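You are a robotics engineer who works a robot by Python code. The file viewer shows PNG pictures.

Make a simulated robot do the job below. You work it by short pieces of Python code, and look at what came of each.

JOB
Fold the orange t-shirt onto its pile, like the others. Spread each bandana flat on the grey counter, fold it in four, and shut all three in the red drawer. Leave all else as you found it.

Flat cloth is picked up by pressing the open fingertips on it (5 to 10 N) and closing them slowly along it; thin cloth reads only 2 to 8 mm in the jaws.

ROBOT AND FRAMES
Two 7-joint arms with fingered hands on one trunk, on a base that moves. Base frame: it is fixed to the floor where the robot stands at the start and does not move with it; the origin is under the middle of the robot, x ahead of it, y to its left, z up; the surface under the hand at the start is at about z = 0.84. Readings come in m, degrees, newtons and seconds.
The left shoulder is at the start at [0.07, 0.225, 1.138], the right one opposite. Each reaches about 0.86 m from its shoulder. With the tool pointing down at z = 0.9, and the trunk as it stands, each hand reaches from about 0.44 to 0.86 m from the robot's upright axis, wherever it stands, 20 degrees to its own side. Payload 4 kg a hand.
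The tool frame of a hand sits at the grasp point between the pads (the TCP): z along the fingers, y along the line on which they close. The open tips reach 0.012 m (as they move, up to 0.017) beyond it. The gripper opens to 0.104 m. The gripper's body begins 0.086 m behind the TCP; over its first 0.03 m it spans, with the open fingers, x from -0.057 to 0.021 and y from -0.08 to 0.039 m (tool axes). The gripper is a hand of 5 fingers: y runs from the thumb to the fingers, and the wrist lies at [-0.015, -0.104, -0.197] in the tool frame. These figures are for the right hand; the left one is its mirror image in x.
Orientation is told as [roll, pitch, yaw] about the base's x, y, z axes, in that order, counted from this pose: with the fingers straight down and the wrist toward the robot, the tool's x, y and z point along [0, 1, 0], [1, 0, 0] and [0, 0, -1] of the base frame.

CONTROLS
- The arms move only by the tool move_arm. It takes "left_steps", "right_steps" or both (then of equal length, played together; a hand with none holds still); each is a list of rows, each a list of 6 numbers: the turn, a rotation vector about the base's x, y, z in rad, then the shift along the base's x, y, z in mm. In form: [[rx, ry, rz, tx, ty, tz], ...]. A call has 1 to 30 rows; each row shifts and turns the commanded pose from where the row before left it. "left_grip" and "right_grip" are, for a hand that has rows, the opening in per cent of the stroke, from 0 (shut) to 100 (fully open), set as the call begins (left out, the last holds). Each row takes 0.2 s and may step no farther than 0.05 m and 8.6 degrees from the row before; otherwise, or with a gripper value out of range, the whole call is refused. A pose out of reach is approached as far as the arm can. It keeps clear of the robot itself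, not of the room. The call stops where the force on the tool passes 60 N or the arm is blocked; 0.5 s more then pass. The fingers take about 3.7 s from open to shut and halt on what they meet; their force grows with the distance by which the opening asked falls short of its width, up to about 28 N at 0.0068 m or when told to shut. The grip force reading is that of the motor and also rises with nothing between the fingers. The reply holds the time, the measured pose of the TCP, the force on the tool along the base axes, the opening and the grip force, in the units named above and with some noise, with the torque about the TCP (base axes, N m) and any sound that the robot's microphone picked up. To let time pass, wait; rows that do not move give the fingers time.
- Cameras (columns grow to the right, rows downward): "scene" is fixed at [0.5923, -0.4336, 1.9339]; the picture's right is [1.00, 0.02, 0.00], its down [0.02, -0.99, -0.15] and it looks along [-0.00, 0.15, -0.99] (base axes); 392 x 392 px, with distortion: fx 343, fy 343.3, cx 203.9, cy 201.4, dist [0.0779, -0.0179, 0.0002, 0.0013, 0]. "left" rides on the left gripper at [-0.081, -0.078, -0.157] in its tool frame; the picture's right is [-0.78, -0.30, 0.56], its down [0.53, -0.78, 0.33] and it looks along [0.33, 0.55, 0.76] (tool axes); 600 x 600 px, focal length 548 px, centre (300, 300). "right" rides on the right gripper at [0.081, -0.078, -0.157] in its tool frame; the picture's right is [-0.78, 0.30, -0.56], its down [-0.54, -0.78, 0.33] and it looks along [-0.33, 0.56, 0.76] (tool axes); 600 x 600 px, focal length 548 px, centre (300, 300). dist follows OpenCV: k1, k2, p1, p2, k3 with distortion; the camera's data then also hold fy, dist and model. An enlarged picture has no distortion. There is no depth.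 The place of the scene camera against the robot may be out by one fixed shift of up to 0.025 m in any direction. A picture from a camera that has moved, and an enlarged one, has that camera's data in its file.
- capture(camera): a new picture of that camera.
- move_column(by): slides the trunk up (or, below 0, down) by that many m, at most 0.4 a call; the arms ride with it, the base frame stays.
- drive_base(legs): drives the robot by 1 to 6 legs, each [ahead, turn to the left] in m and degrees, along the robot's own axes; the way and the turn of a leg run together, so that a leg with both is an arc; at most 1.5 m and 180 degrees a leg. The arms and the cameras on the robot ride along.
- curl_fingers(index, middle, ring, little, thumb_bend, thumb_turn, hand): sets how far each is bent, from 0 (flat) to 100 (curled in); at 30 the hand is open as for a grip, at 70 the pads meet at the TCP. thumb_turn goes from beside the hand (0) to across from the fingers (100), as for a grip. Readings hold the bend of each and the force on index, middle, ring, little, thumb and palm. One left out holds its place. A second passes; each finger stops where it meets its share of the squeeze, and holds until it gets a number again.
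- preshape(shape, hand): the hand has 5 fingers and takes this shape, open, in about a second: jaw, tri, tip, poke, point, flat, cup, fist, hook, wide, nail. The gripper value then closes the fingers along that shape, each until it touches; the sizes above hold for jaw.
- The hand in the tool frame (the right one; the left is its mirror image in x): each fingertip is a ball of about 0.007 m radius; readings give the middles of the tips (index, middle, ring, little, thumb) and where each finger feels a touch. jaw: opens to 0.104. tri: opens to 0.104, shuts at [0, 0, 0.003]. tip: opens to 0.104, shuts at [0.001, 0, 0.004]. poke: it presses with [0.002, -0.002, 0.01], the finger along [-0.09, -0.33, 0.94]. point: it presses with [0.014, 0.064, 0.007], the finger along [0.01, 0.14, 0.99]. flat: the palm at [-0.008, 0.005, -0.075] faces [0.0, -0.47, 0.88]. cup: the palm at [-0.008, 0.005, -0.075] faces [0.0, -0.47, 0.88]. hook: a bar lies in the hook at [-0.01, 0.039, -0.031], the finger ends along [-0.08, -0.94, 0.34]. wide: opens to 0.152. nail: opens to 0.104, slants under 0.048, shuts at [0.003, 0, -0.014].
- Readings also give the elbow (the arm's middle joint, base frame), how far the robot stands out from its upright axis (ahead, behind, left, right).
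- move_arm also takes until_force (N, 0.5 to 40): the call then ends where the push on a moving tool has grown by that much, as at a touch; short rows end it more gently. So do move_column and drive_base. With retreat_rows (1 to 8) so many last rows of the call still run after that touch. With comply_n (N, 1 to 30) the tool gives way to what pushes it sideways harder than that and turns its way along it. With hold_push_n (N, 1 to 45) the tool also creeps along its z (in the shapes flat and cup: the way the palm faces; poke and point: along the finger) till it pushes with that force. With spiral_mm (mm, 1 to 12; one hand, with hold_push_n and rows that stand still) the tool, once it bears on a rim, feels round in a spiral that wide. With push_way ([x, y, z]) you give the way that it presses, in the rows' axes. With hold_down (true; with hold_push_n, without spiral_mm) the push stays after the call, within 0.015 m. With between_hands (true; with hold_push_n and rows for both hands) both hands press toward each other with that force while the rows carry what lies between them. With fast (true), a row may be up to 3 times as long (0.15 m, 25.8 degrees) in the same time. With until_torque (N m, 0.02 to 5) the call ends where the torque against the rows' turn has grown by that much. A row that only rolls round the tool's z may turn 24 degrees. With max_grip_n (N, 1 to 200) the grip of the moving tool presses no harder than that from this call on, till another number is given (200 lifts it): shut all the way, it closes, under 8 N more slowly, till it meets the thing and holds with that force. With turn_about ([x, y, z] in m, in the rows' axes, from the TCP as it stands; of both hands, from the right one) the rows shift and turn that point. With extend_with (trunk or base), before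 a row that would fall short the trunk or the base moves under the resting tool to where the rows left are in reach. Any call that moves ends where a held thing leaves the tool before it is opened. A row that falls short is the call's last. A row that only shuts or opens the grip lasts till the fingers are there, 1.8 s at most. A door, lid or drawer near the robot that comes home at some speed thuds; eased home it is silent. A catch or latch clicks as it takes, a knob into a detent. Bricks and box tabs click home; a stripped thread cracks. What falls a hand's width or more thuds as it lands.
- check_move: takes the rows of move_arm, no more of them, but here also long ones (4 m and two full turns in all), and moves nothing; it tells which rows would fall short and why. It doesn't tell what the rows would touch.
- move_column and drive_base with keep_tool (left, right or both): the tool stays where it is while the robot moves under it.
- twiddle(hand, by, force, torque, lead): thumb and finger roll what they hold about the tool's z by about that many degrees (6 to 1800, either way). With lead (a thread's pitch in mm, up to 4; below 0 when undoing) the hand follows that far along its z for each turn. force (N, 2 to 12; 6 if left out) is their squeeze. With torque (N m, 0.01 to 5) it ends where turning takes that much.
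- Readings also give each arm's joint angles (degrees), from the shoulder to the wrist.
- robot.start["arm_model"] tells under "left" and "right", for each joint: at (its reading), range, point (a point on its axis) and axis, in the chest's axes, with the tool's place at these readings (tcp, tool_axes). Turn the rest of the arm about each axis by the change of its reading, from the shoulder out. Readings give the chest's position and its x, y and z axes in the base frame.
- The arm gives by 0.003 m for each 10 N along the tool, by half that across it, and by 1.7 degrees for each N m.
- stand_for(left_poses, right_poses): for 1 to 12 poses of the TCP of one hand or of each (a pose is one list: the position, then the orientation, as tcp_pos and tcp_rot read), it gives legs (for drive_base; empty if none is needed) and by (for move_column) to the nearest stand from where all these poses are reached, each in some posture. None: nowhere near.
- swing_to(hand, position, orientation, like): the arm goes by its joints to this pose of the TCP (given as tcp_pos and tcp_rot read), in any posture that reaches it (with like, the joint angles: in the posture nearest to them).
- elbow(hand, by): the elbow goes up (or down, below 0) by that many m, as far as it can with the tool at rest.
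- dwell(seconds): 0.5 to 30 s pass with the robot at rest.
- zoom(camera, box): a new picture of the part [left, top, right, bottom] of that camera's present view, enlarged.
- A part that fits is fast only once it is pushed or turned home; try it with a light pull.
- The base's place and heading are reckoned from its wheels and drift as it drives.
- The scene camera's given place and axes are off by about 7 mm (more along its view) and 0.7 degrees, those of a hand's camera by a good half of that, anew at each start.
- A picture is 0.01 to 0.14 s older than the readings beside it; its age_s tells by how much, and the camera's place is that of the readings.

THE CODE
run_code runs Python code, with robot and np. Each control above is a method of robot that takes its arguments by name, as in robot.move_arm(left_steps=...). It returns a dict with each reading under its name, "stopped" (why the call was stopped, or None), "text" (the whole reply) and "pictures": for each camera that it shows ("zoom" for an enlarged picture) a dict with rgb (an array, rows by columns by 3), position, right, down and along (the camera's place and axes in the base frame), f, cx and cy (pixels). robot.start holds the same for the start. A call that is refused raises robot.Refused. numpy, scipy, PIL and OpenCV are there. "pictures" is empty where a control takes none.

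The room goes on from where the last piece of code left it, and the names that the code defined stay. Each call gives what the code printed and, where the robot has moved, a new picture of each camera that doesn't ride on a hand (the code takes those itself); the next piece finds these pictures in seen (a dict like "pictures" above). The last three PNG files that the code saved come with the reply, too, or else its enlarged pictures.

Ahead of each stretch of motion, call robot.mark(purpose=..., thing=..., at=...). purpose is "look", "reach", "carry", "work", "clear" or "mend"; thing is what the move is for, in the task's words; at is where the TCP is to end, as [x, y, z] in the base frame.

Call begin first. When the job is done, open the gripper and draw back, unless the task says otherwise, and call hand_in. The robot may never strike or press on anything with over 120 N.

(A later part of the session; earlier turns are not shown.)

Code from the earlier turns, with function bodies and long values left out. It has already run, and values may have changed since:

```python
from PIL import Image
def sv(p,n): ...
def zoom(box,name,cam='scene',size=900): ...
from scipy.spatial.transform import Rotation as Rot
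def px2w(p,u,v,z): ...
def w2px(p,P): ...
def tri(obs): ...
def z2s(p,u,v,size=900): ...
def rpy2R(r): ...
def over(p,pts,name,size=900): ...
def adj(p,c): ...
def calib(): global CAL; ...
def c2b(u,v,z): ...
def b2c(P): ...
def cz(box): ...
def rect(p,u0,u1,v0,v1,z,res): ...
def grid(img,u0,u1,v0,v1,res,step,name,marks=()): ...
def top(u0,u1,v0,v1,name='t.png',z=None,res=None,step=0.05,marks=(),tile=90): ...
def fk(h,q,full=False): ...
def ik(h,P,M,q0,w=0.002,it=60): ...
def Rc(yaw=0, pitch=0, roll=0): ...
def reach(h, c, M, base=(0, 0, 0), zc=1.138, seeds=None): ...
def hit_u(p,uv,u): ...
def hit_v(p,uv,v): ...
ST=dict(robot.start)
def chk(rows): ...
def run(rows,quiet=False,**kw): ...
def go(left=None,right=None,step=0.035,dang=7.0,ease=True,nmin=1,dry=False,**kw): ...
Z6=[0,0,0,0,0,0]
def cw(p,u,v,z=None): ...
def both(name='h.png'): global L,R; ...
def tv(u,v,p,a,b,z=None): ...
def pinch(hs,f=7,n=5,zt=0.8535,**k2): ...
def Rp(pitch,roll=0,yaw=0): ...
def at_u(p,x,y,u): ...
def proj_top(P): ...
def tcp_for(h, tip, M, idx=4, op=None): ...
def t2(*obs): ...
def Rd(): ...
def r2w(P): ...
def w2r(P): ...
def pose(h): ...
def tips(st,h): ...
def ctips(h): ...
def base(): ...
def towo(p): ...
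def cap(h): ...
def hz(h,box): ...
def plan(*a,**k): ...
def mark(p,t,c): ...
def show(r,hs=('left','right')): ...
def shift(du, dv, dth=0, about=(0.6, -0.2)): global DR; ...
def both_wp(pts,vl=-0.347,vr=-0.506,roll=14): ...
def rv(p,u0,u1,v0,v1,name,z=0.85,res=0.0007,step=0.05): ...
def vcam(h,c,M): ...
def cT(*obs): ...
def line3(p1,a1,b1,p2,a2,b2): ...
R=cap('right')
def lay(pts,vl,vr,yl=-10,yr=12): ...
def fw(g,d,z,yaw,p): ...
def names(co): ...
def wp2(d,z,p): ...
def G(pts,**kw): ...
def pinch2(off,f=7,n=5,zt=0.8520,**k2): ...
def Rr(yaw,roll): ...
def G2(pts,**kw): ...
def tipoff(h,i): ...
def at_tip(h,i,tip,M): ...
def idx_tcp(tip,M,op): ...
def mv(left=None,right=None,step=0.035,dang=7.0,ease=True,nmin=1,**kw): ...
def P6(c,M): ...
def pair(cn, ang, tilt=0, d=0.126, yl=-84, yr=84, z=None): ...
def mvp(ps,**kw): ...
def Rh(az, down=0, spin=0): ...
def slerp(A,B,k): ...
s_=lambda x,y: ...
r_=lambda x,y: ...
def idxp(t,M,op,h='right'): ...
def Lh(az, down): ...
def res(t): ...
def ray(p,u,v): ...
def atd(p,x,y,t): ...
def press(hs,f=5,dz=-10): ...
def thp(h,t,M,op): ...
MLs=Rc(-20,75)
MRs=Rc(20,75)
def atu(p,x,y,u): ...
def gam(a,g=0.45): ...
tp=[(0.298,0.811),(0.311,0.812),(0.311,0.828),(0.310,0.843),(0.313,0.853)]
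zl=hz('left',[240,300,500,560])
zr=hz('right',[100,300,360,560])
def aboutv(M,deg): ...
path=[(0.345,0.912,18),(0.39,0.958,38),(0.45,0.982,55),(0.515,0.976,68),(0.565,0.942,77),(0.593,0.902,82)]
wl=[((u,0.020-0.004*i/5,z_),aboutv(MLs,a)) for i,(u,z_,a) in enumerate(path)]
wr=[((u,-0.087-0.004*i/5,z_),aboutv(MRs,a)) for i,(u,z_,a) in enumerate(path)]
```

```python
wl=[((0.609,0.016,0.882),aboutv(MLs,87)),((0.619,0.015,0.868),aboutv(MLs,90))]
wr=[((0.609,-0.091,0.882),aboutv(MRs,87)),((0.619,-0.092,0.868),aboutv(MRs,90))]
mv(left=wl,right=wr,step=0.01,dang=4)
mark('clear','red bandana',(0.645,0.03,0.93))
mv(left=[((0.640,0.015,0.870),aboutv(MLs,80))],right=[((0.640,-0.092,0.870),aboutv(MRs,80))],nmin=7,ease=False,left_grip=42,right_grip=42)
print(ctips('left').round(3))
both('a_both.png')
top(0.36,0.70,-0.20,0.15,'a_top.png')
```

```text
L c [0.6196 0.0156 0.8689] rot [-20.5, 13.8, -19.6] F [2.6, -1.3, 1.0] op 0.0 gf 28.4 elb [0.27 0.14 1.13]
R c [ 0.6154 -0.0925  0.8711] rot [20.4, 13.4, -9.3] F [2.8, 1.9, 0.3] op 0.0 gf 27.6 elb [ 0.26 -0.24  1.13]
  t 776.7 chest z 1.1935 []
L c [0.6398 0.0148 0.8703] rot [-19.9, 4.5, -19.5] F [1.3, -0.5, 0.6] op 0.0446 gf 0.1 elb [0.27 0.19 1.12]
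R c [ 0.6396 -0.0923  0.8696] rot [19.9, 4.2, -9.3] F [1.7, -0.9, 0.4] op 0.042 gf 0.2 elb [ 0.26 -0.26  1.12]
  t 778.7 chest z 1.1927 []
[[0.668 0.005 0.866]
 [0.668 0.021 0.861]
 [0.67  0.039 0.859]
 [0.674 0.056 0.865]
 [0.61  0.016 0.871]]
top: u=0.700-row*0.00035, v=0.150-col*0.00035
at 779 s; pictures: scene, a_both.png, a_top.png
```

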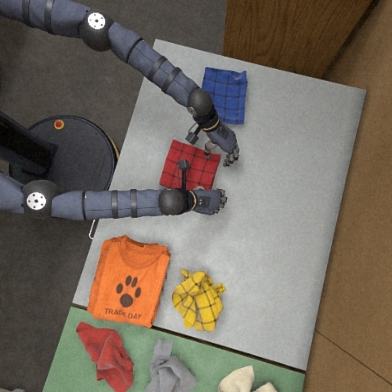

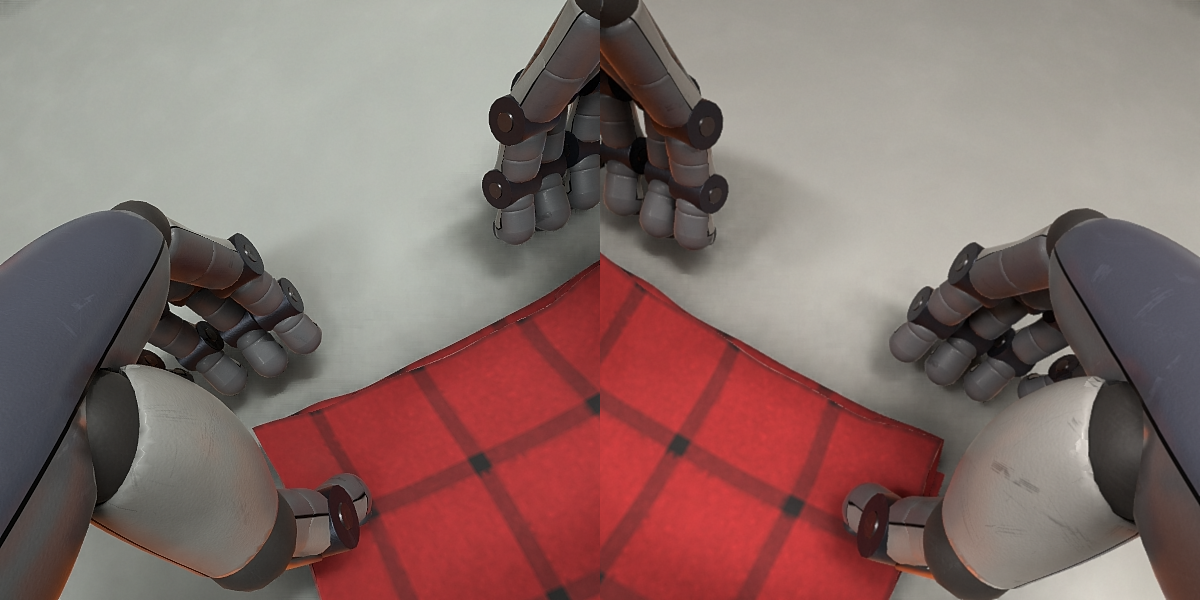

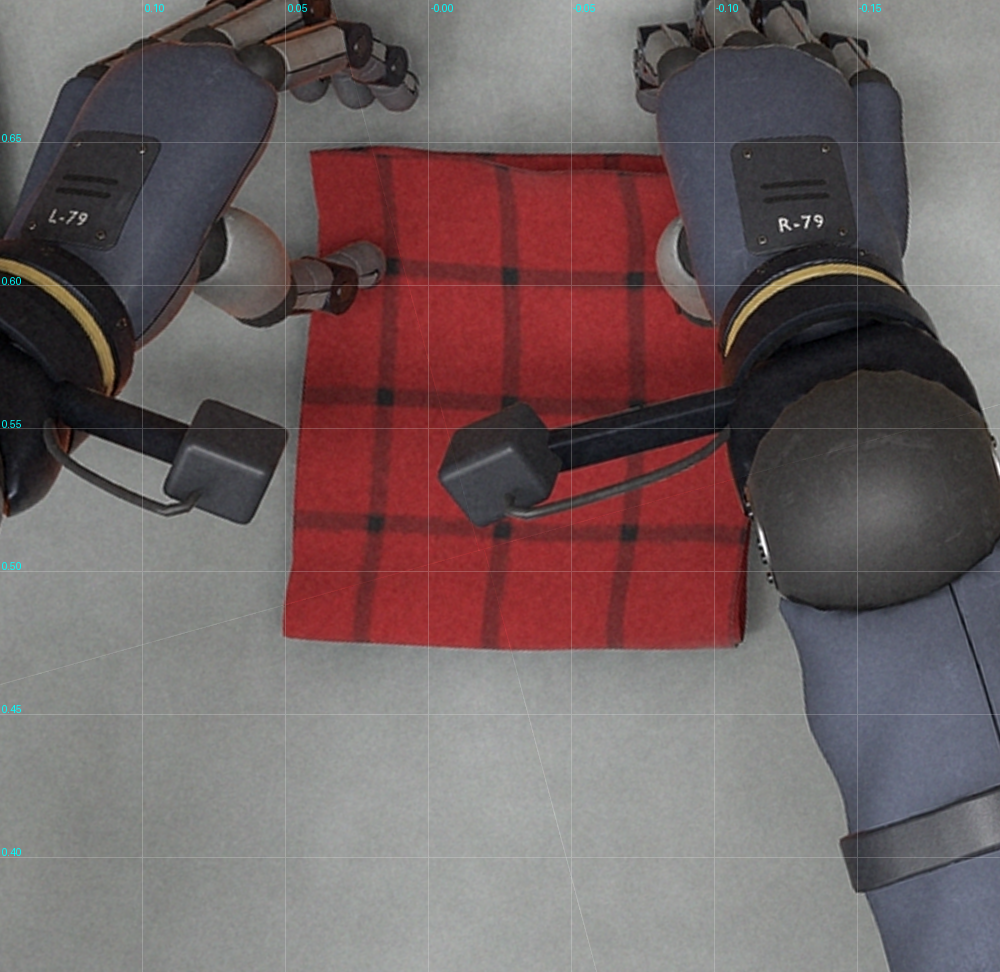

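```python
for ub in (-0.03,0.0):
  for ya,yb in [(60,-135),(40,-155),(-135,60),(-150,45)]:
    out=[]
    for k in np.linspace(0,1,5):
        c=(0.559+(0.42-0.559)*k,-0.032+0.15*k,0.852); e,q,el=reach('left',c,Rc(ya+(yb-ya)*k,0),(ub,-0.05,0),1.19); out.append((float(e),int(q[4]),int(q[5]),int(q[6])))
    print(ub,ya,yb,out)
top(0.58,0.82,-0.55,-0.31,'a_t2.png')
```

```text
-0.03 60 -135 [(0.0, -20, -113, 90), (0.0, 10, -95, 65), (0.0, 42, -70, 16), (0.0, 82, -74, -46), (0.0, 95, -99, -90)]
-0.03 40 -155 [(0.0, 2, -107, 86), (0.0, 20, -83, 47), (0.0, 60, -67, -10), (0.0, 90, -84, -66), (0.0, 94, -109, -106)]
-0.03 -135 60 [(0.0001, 92, -97, -112), (0.0, 80, -73, -47), (0.0, 42, -70, 16), (0.0, 12, -98, 66), (0.0, 50, -110, 145)]
-0.03 -150 45 [(0.0171, 89, -104, -131), (0.0, 86, -80, -64), (0.0, 55, -67, -3), (0.0, 19, -87, 53), (0.0, 32, -112, 121)]
0.0 60 -135 [(0.0, 36, -113, 125), (0.0, 9, -99, 67), (0.0, 40, -72, 19), (0.0, 81, -72, -42), (0.0, 96, -98, -87)]
0.0 40 -155 [(0.0, 1, -111, 88), (0.0, 18, -86, 49), (0.0, 57, -68, -6), (0.0, 90, -82, -63), (0.0, 95, -108, -102)]
0.0 -135 60 [(0.0002, 92, -96, -100), (0.0, 78, -73, -43), (0.0, 40, -72, 19), (0.0, 10, -101, 68), (0.0, 52, -110, 152)]
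0.0 -150 45 [(0.0, 92, -103, -117), (0.0001, 85, -79, -60), (0.0, 53, -68, 0), (0.0, 17, -90, 55), (0.0, 35, -113, 130)]
top: u=0.820-row*0.00024, v=-0.310-col*0.00024
at 779 s; pictures: a_t2.png
```

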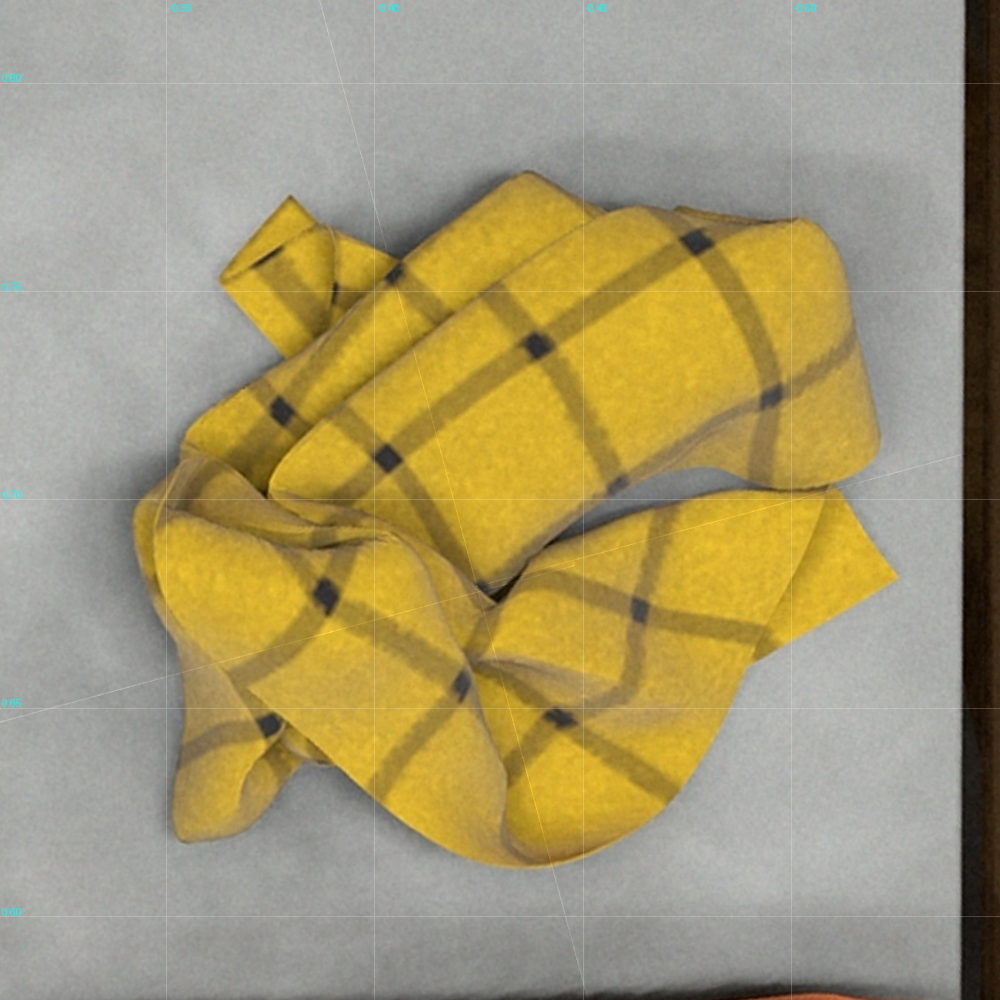

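```python
mv(left=[((0.635,0.02,0.905),aboutv(MLs,72)),((0.56,0.0,0.925),Rc(5,8,-8)),((0.47,-0.03,0.92),Rc(30,3))],
   right=[((0.635,-0.11,0.905),aboutv(MRs,72)),((0.55,-0.22,0.97),Rc(15,10,8)),((0.42,-0.33,1.02),Rc(15,12))],step=0.03,left_grip=85)
mark('reach','red bandana',(0.559,-0.036,0.856))
show(robot.drive_base(legs=[[0.10,0]])); print(base())
mv(left=[((0.561,-0.036,0.885),Rc(44,1)),((0.561,-0.036,0.870),Rc(44,1))],step=0.015)
top(0.40,0.72,-0.20,0.12,'a_top.png',z=0.865,marks=[tuple(t[:2]) for t in ctips('left')])
press(['left'],6.5,-13)
print(ctips('left').round(3))
both('a_both.png')
```

```text
L c [ 0.4699 -0.0304  0.9199] rot [-0.1, -3.1, 15.6] F [1.9, 0.5, 0.7] op 0.0876 gf 0.1 elb [0.27 0.21 1.21]
R c [ 0.4204 -0.3296  1.0198] rot [0.1, -11.8, 0.7] F [-2.1, 0.3, -1.6] op 0.042 gf 0.1 elb [ 0.05 -0.59  1.2 ]
  t 782.7 chest z 1.1936 []
L c [ 0.5727 -0.0299  0.9186] rot [0.1, -3.2, 15.7] F [0.5, 1.7, 0.1] op 0.0876 gf 0.1 elb [0.37 0.21 1.21]
R c [ 0.5238 -0.3297  1.0182] rot [0.1, -11.7, 0.8] F [-0.1, 0.0, -2.2] op 0.042 gf 0.0 elb [ 0.15 -0.59  1.2 ]
  t 784.2 chest z 1.1936 []
(-0.0295, -0.0518, -0.1)
L c [ 0.5593 -0.0359  0.8717] rot [0.0, -1.2, 29.8] F [0.7, -0.6, 0.0] op 0.0876 gf 0.2 elb [0.37 0.18 1.17]
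  t 785.7 chest z 1.1936 []
top: u=0.720-row*0.00032, v=0.120-col*0.00032
L c [ 0.5591 -0.0356  0.8528] rot [-0.1, -1.0, 29.8] F [1.0, -0.4, 4.3] op 0.0871 gf 0.1 elb [0.37 0.17 1.16]
  t 787.2 chest z 1.1937 []
L c [ 0.5592 -0.0362  0.8527] rot [-0.1, -0.9, 29.9] F [1.0, -0.5, 6.6] op 0.0883 gf 0.1 elb [0.37 0.17 1.16]
  t 788.2 chest z 1.1936 []
[[ 0.601 -0.004  0.85 ]
 [ 0.588  0.007  0.85 ]
 [ 0.577  0.019  0.853]
 [ 0.564  0.027  0.868]
 [ 0.521 -0.073  0.849]]
at 788 s; pictures: scene, a_top.png, a_both.png
```

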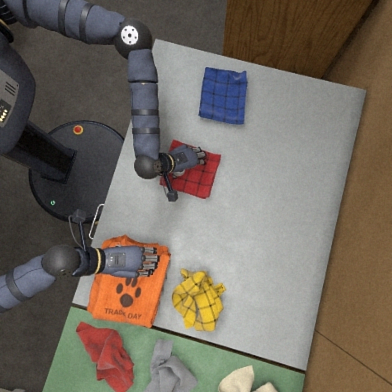

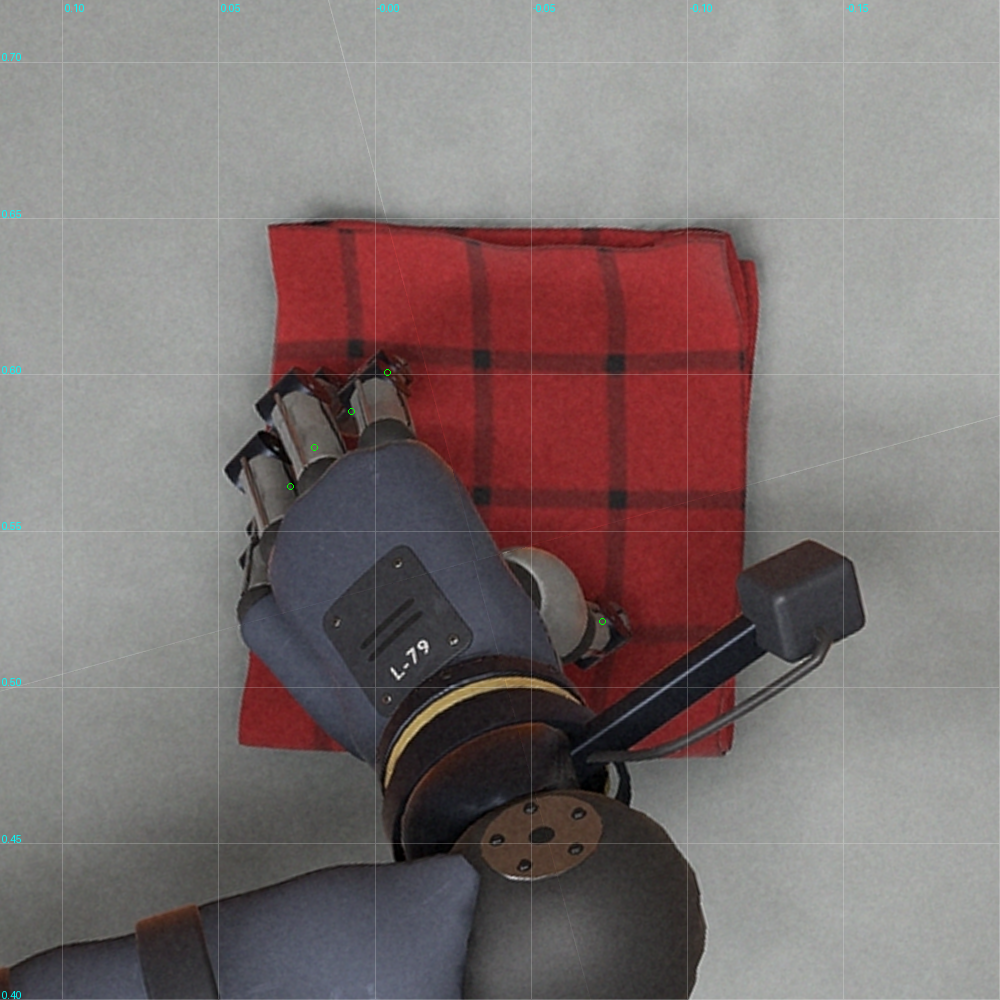

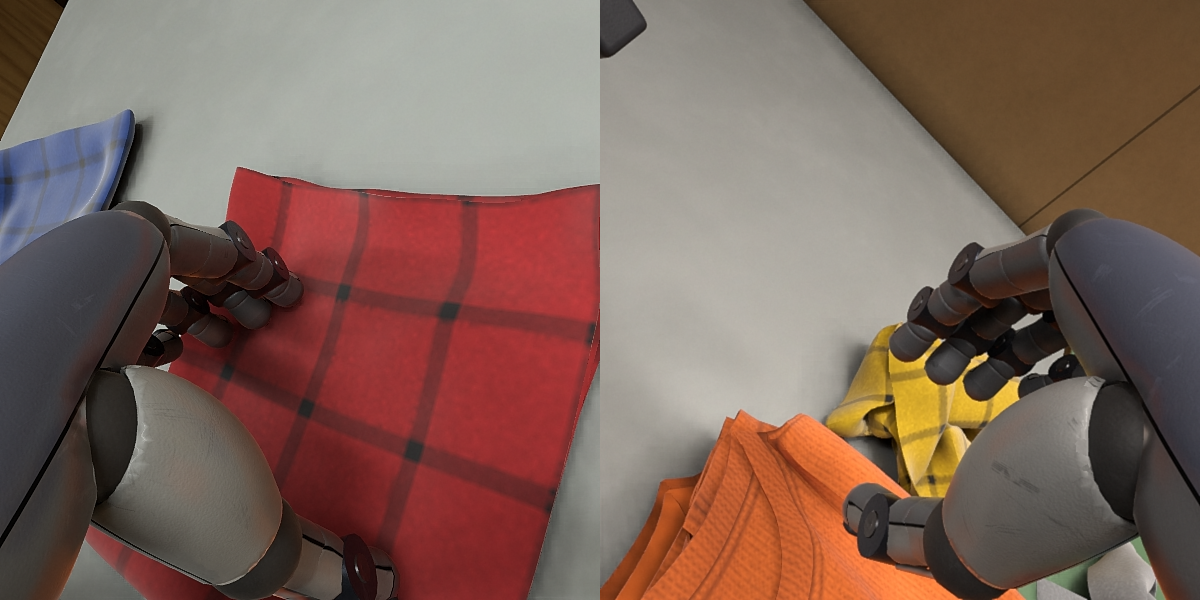

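```python
z=pose('left')[0][2]
mark('carry','red bandana',(0.382,0.25,0.853))
wl=[((0.559-0.109*k,-0.036+0.07*k,z),Rc(44-180*k,1)) for k in (0.25,0.5,0.75,1.0)]
go(left=wl,step=0.014,dang=7,dry=True)
mv(left=wl,step=0.014,dang=7,hold_push_n=6,push_way=[0,0,-1])
print(ctips('left').round(3))
top(0.28,0.72,-0.12,0.38,'a_top.png')
```

```text
28 rows every row is in reach
left fingertips at the last pose, as now bent (base frame): [[0.406, -0.1, 0.847], [0.415, -0.114, 0.847], [0.423, -0.129, 0.851], [0.433, -0.139, 0.866], [0.5, -0.053, 0.846]]
L c [0.494  0.0039 0.8528] rot [-0.1, -1.0, -75.6] F [0.0, -1.1, 7.8] op 0.089 gf 0.1 elb [0.35 0.27 1.29]
  t 792.1 chest z 1.1937 ['left hand out of reach, approached as far as the arm can: row 17 (row 17: joint 3 at its end (1 is at the shoulder); short by 0.004 m and 6.0 degrees)']
[[ 0.514 -0.045  0.85 ]
 [ 0.528 -0.036  0.85 ]
 [ 0.543 -0.028  0.853]
 [ 0.553 -0.018  0.868]
 [ 0.469  0.05   0.849]]
top: u=0.720-row*0.00050, v=0.380-col*0.00050
at 792 s; pictures: scene, a_top.png
```

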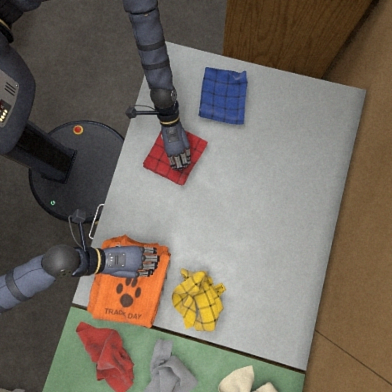

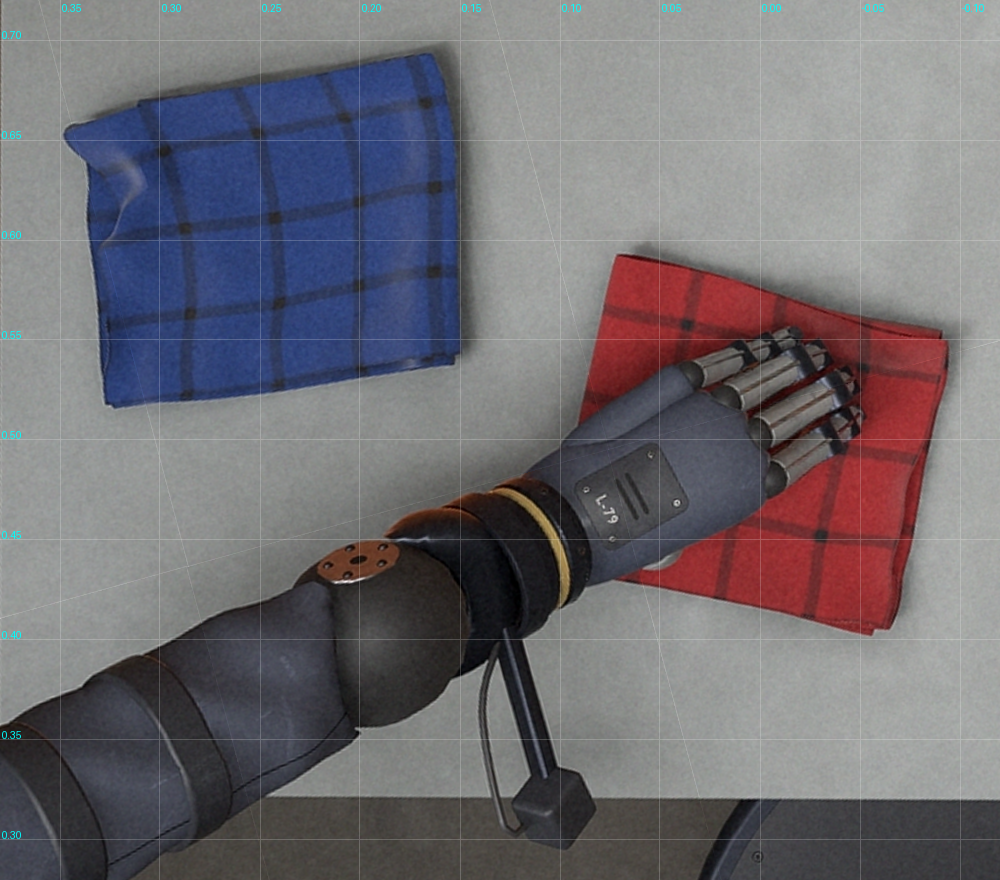

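```python
show(robot.elbow(hand='left',by=-0.13),['left']); print(ST['left_joint angles'])
c0=pose('left')[0]; z=c0[2]
wl=[((0.472,0.02,z),Rc(-98,1)),((0.448,0.036,z),Rc(-136,1))]
go(left=wl,step=0.014,dang=7,dry=True)
mv(left=wl,step=0.014,dang=7,hold_push_n=6,push_way=[0,0,-1])
print(ctips('left').round(3),ST['left_joint angles'])
top(0.28,0.72,-0.12,0.38,'a_top.png')
```

```text
L c [0.4947 0.0039 0.8528] rot [-0.1, -1.2, -75.7] F [-0.7, 1.1, 4.3] op 0.0871 gf 0.1 elb [0.31 0.36 1.15]
  t 793.8 chest z 1.194 []
[81.6, 38.2, -104.9, 99.7, 76.6, -33.4, 5.0]
13 rows every row is in reach
left fingertips at the last pose, as now bent (base frame): [[0.405, -0.097, 0.846], [0.415, -0.111, 0.846], [0.423, -0.126, 0.85], [0.432, -0.137, 0.865], [0.499, -0.05, 0.846]]
L c [0.4481 0.0363 0.8528] rot [0.3, -0.6, -150.0] F [0.8, -0.5, 6.2] op 0.091 gf 4.0 elb [0.33 0.32 1.11]
  t 797.0 chest z 1.1939 []
[[ 0.407  0.004  0.85 ]
 [ 0.419 -0.007  0.85 ]
 [ 0.431 -0.019  0.853]
 [ 0.443 -0.028  0.868]
 [ 0.486  0.073  0.85 ]] [74.1, 30.6, -91.0, 79.8, 116.5, -77.8, -93.1]
top: u=0.720-row*0.00050, v=0.380-col*0.00050
at 798 s; pictures: scene, a_top.png
```

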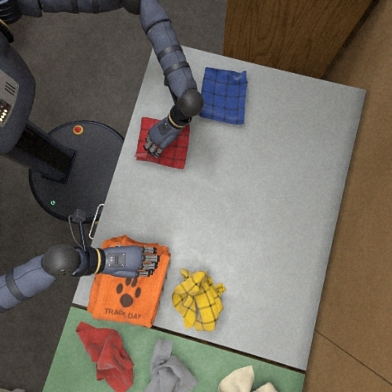

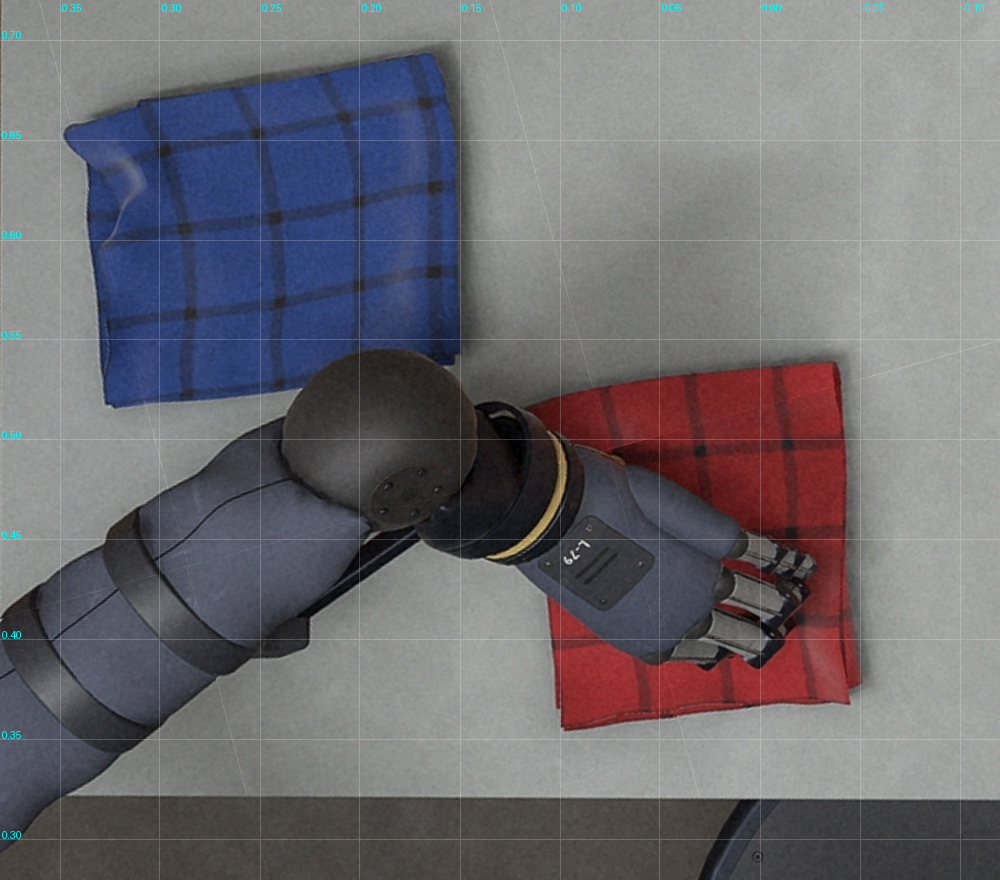

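```python
wl=[((0.422,0.10,z),Rc(-141,1)),((0.418,0.20,z),Rc(-141,1)),((0.412,0.245,z),Rc(-141,1))]
go(left=wl,step=0.018,dang=7,dry=True)
mv(left=wl,step=0.018,dang=7,hold_push_n=5.5,push_way=[0,0,-1])
print(ctips('left').round(3),ST['left_joint angles'])
top(0.28,0.72,-0.02,0.42,'a_top.png')
both('a_both.png')
```

```text
14 rows every row is in reach
left fingertips at the last pose, as now bent (base frame): [[0.426, 0.122, 0.845], [0.432, 0.106, 0.846], [0.442, 0.091, 0.85], [0.446, 0.077, 0.863], [0.513, 0.155, 0.844]]
L c [0.4125 0.2444 0.8531] rot [0.2, -0.8, -155.5] F [1.5, -2.1, 6.8] op 0.0768 gf 1.1 elb [0.24 0.43 1.13]
  t 800.8 chest z 1.1939 []
[[0.375 0.222 0.85 ]
 [0.385 0.208 0.85 ]
 [0.4   0.199 0.854]
 [0.408 0.187 0.866]
 [0.45  0.272 0.849]] [70.2, 55.7, -86.6, 84.7, 115.0, -91.2, -115.1]
top: u=0.720-row*0.00044, v=0.420-col*0.00044
at 801 s; pictures: scene, a_top.png, a_both.png
```

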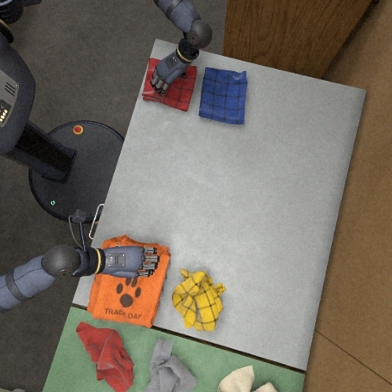

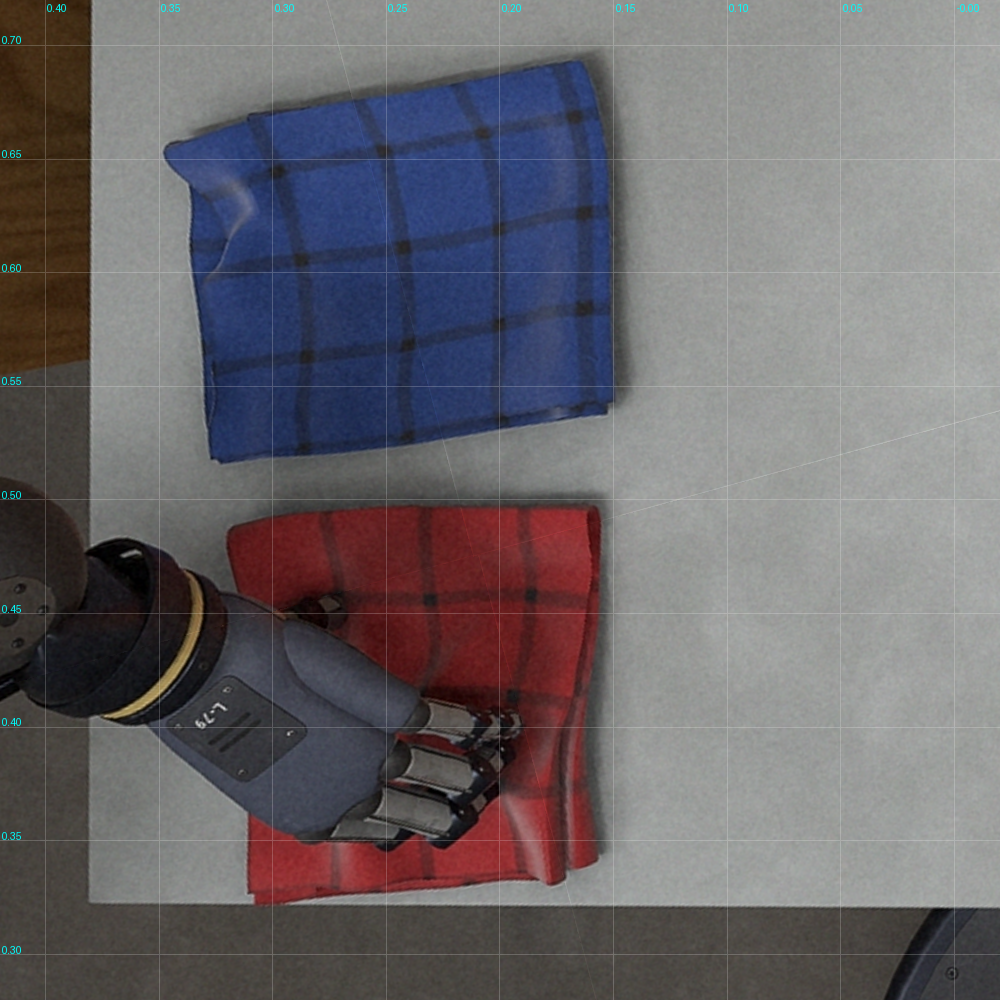

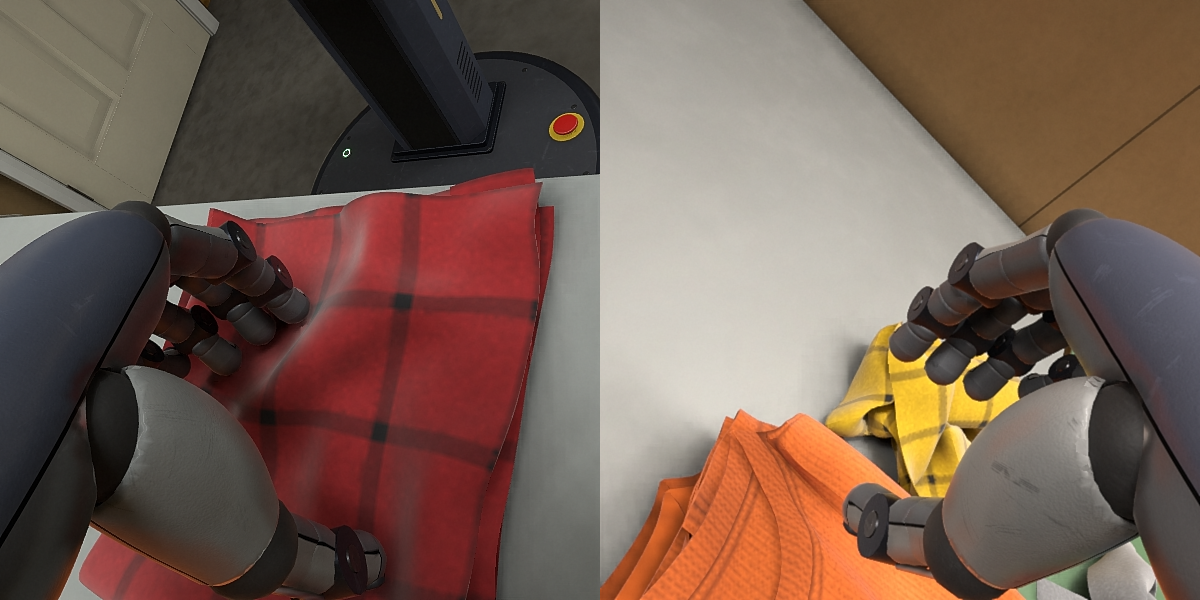

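```python
wl=[((0.386,0.245,z),Rc(-143,1))]
mv(left=wl,step=0.007,dang=7,hold_push_n=5,push_way=[0,0,-1],left_grip=92)
print(ctips('left').round(3),ST['left_joint angles'])
mark('clear','red bandana',(0.45,0.15,0.97))
mv(left=[((0.386,0.245,0.885),Rc(-143,1)),((0.43,0.20,0.95),Rc(-110,3))],step=0.025)
top(0.26,0.70,-0.02,0.42,'a_top.png')
```

```text
L c [0.3871 0.2455 0.8546] rot [-0.1, -1.0, -157.1] F [3.3, 0.5, 9.4] op 0.0926 gf 4.9 elb [0.22 0.45 1.13]
  t 802.5 chest z 1.194 []
[[0.349 0.224 0.848]
 [0.355 0.207 0.852]
 [0.364 0.192 0.856]
 [0.376 0.184 0.87 ]
 [0.423 0.272 0.848]] [69.1, 59.0, -86.4, 90.6, 114.4, -90.7, -114.1]
STOPPED: stopped in row 3 (left hand): the held thing left the tool; the commanded pose is now the measured one
L c [0.385  0.2446 0.8916] rot [-0.2, -1.8, -153.0] F [0.9, 1.0, -1.1] op 0.0953 gf 0.0 elb [0.21 0.45 1.14]
  t 803.8 chest z 1.1939 ['stopped in row 3 (left hand): the held thing left the tool; the commanded pose is now the measured one']
top: u=0.700-row*0.00044, v=0.420-col*0.00044
at 804 s; pictures: scene, a_top.png
```

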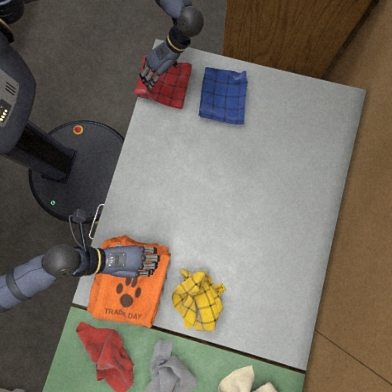

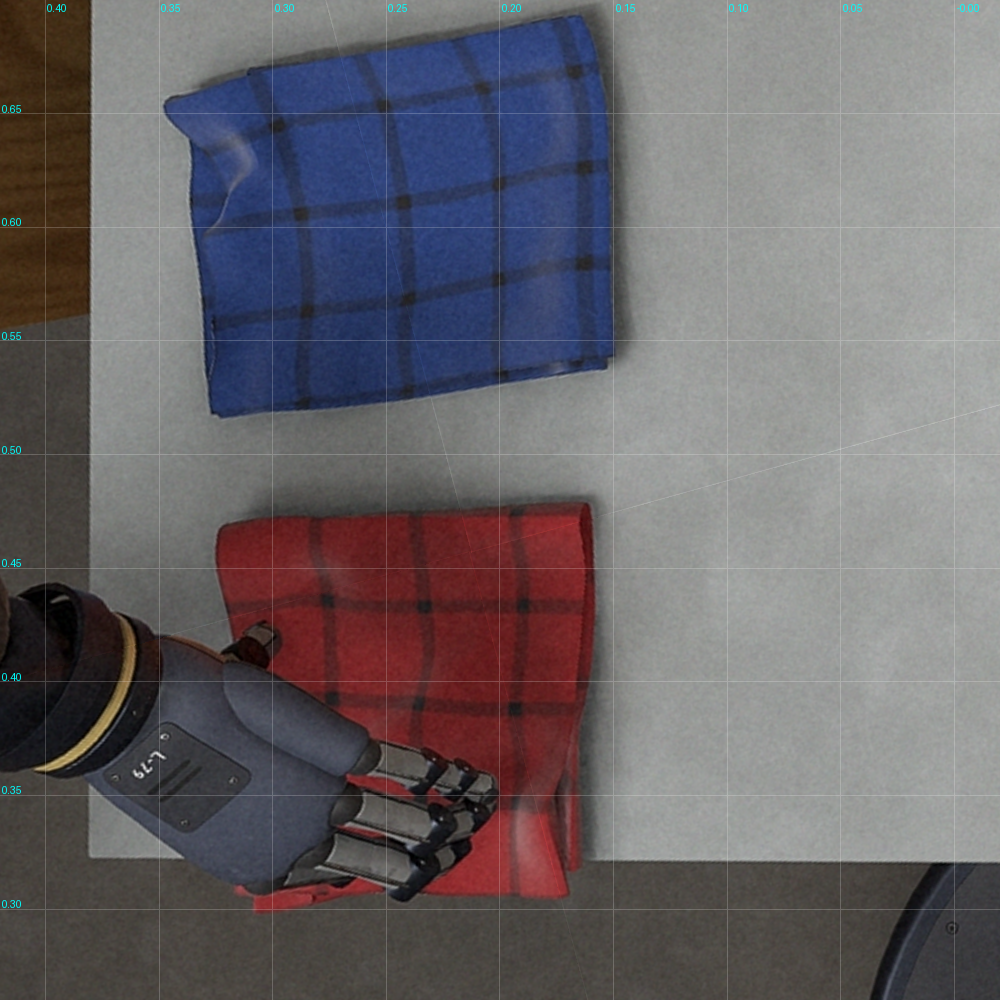

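```python
Y0=hz('right',[200,300,440,540])
mark('reach','yellow bandana',(0.69,-0.495,0.87))
mv(left=[((0.45,0.19,0.97),Rc(-100,5)),((0.50,0.12,1.03),Lh(-50,35))],right=[((0.57,-0.43,1.0),Rc(0,8)),((0.615,-0.51,0.965),Rc(-15,5))],step=0.03,left_grip=50)
both('a_both.png')
Y1=hz('right',[0,60,440,500]); Image.fromarray(Y1['rgb']).save('a_z1.png'); Image.fromarray(Y0['rgb']).save('a_z0.png')
```

```text
L c [0.5002 0.1205 1.0299] rot [-55.0, 0.0, 25.9] F [4.1, 0.0, -0.5] op 0.0516 gf 0.0 elb [0.18 0.46 1.11]
R c [ 0.6159 -0.5107  0.9642] rot [-0.2, -5.2, -29.3] F [0.4, 1.4, -1.4] op 0.042 gf 0.1 elb [ 0.19 -0.57  1.19]
  t 809.8 chest z 1.1958 []
at 810 s; pictures: scene, a_both.png, a_z1.png, a_z0.png
```

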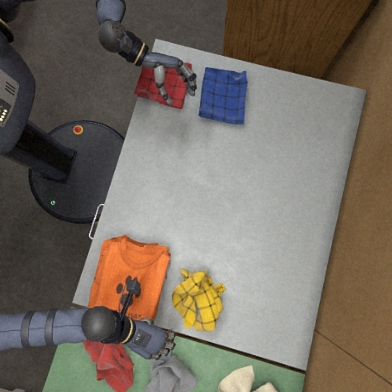

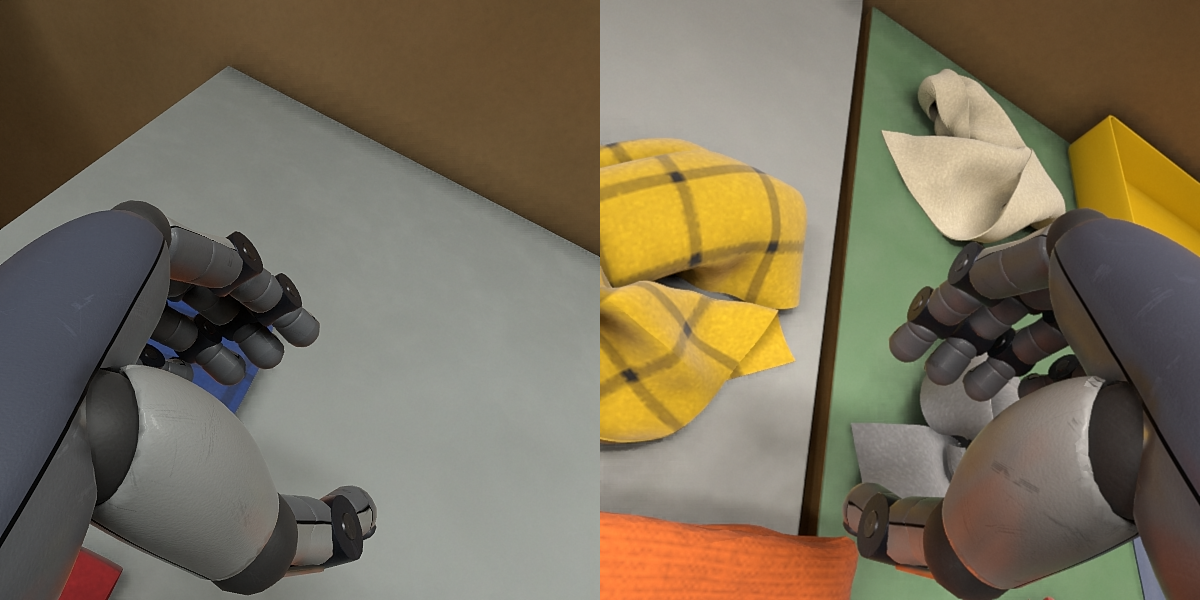

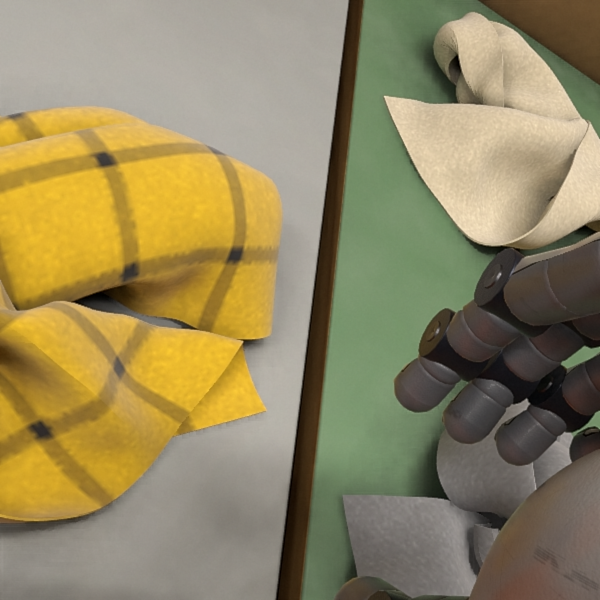

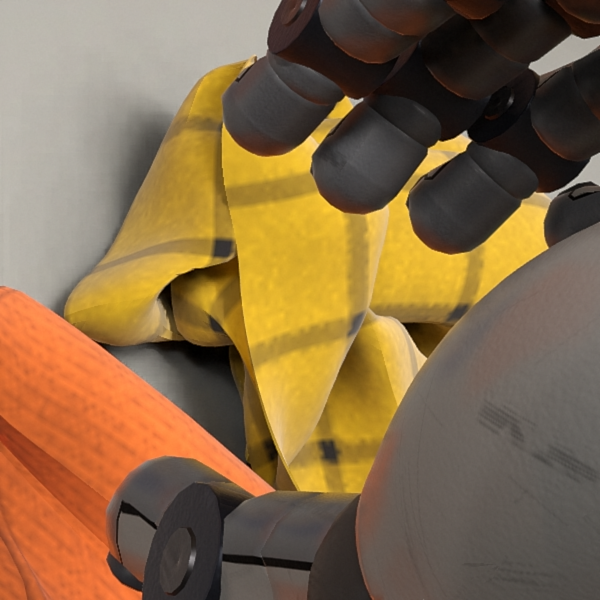

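```python
for nm,a in dict(Ya=(0.703,-0.508,Y1,243,342),Y2=(0.681,-0.5255,Y1,266,410),dot1=(0.6735,-0.4635,Y1,119,369),e1=(0.666,-0.494,Y1,188,420),e2=(0.627,-0.471,Y1,108,505),dot2=(0.6475,-0.4445,Y1,40,430),f1=(0.698,-0.470,Y1,68,302),
   e4=(0.628,-0.401,Y0,252,365),e5=(0.657,-0.366,Y0,226,195),dot4=(0.655,-0.421,Y0,355,325),big1=(0.737,-0.439,Y1,105,159),big2=(0.725,-0.495,Y1,235,255)).items(): print(nm,tv(*a))
zr=hz('right',[0,240,240,480]); Image.fromarray(zr['rgb']).save('a_z1.png')
top(0.60,0.79,-0.535,-0.335,'a_t2.png',z=0.85)
```

```text
Ya (array([ 0.7033, -0.5028,  0.8543]), 0.0023)
Y2 (array([ 0.682 , -0.5222,  0.8431]), 0.0027)
dot1 (array([ 0.6738, -0.4577,  0.8595]), 0.0025)
e1 (array([ 0.6668, -0.4897,  0.8475]), 0.0029)
e2 (array([ 0.628 , -0.4667,  0.8523]), 0.0022)
dot2 (array([ 0.6478, -0.4398,  0.8533]), 0.0026)
f1 (array([ 0.6958, -0.4494,  0.8606]), 0.0169)
e4 (array([ 0.6301, -0.396 ,  0.875 ]), 0.0012)
e5 (array([ 0.6583, -0.3612,  0.8865]), 0.0013)
dot4 (array([ 0.6566, -0.4139,  0.8863]), 0.0014)
big1 (array([ 0.7343, -0.4291,  0.8908]), 0.0026)
big2 (array([ 0.7239, -0.4846,  0.8803]), 0.0027)
top: u=0.790-row*0.00020, v=-0.335-col*0.00020
at 810 s; pictures: a_z1.png, a_t2.png
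```

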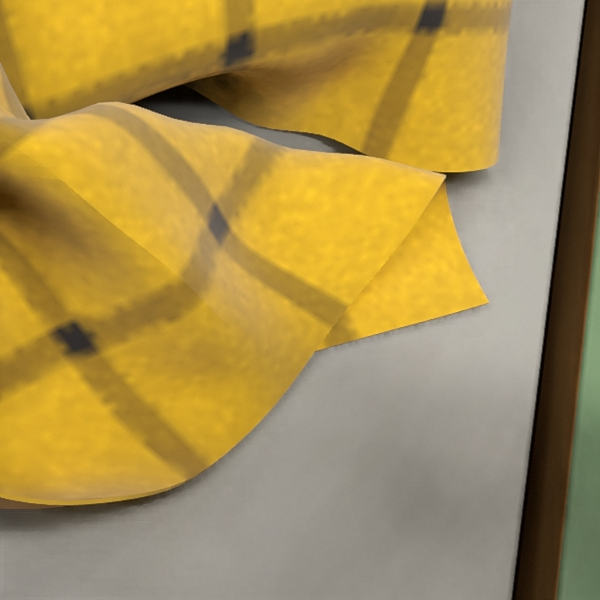

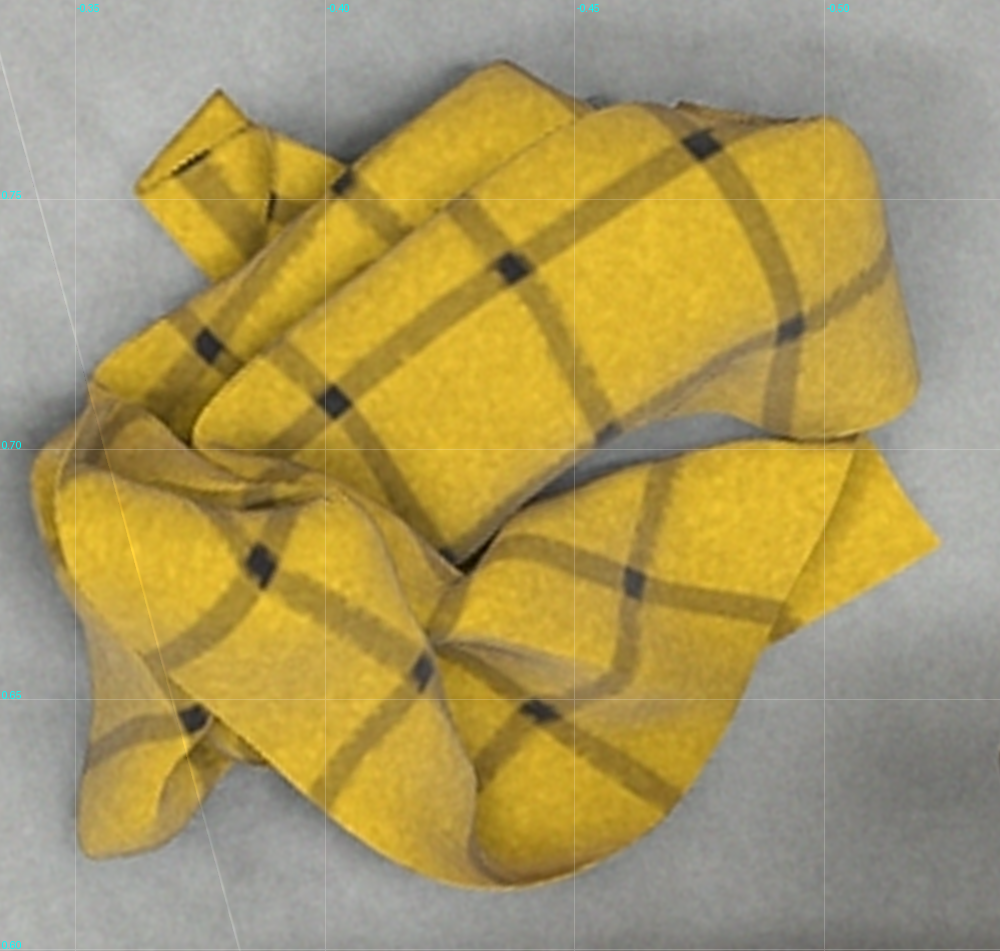

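```python
print(cw(Y1,266,410,0.8415), [cw(R,*xy,0.84) for xy in [(262,10),(200,520)]])
d=np.array([0.681,-0.5255])-cw(Y1,266,410,0.8415)[:2]; print(d)
shift(d[0]*0.5,d[1]*0.7)
MR=Rc(-58,-18)
for ub in (-0.03,0.01,0.03): print(ub,reach('right',idxp((0.699,-0.524,0.851),MR,42)[0],MR,(ub,-0.055,0),1.19),reach('right',idxp((0.688,-0.492,0.851),MR,0)[0],MR,(ub,-0.055,0),1.19))
print(ST['stands out'])
```

```text
[ 0.6836 -0.5203  0.8415] [array([ 1.0465, -0.5363,  0.84  ]), array([ 0.5998, -0.5362,  0.84  ])]
[-0.0026 -0.0052]
-0.03 (np.float64(0.0117), array([ 78.,  19., -34.,   4.,  23., -68.,  44.]), array([ 0.35, -0.38,  1.14])) (np.float64(0.0047), array([ 71.,  23., -34.,  21.,  24., -76.,  50.]), array([ 0.34, -0.4 ,  1.1 ]))
0.01 (np.float64(0.0003), array([ 61.,  31., -31.,  42.,  27., -85.,  53.]), array([ 0.34, -0.44,  1.06])) (np.float64(0.0002), array([ 60.,  30., -31.,  44.,  26., -85.,  55.]), array([ 0.34, -0.44,  1.06]))
0.03 (np.float64(0.0001), array([ 56.,  35., -30.,  52.,  28., -88.,  55.]), array([ 0.34, -0.46,  1.05])) (np.float64(0.0001), array([ 55.,  34., -30.,  54.,  28., -89.,  57.]), array([ 0.34, -0.45,  1.04]))
[0.7, 0.27, 0.58, 0.58]
at 810 s; pictures: none, as the robot has not moved
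```

```python
mark('reach','yellow bandana',(0.682,-0.487,0.856))
show(robot.drive_base(legs=[[0.045,0]])); print(base())
MR=Rc(-58,-18)
mv(right=[idxp((0.697,-0.527,0.905),Rc(-48,-12),42),idxp((0.698,-0.527,0.872),MR,42)],step=0.02)
print(ctips('right').round(3))
both('a_both.png')
zr=hz('right',[130,230,430,530]); Image.fromarray(zr['rgb']).save('a_z1.png')
top(0.60,0.79,-0.58,-0.39,'a_t2.png',z=0.872,marks=[tuple(t[:2]) for t in ctips('right')[:3]])
```

```text
L c [0.5435 0.1165 1.0305] rot [-54.9, -0.1, 25.8] F [3.4, 0.5, -1.6] op 0.0516 gf 0.0 elb [0.22 0.46 1.11]
R c [ 0.659  -0.5137  0.9655] rot [-0.1, -5.0, -29.2] F [-0.7, -0.5, -0.6] op 0.042 gf 0.2 elb [ 0.24 -0.57  1.19]
  t 811.3 chest z 1.1958 []
(0.021, -0.054, -0.5)
R c [ 0.6797 -0.5081  0.8846] rot [-0.1, 18.1, -72.4] F [0.1, -1.8, -1.9] op 0.042 gf 0.1 elb [ 0.34 -0.49  1.15]
  t 813.4 chest z 1.1958 []
[[ 0.698 -0.528  0.872]
 [ 0.685 -0.536  0.872]
 [ 0.672 -0.547  0.875]
 [ 0.662 -0.56   0.886]
 [ 0.664 -0.483  0.891]]
top: u=0.790-row*0.00019, v=-0.390-col*0.00019
at 813 s; pictures: scene, a_both.png, a_z1.png, a_t2.png
```

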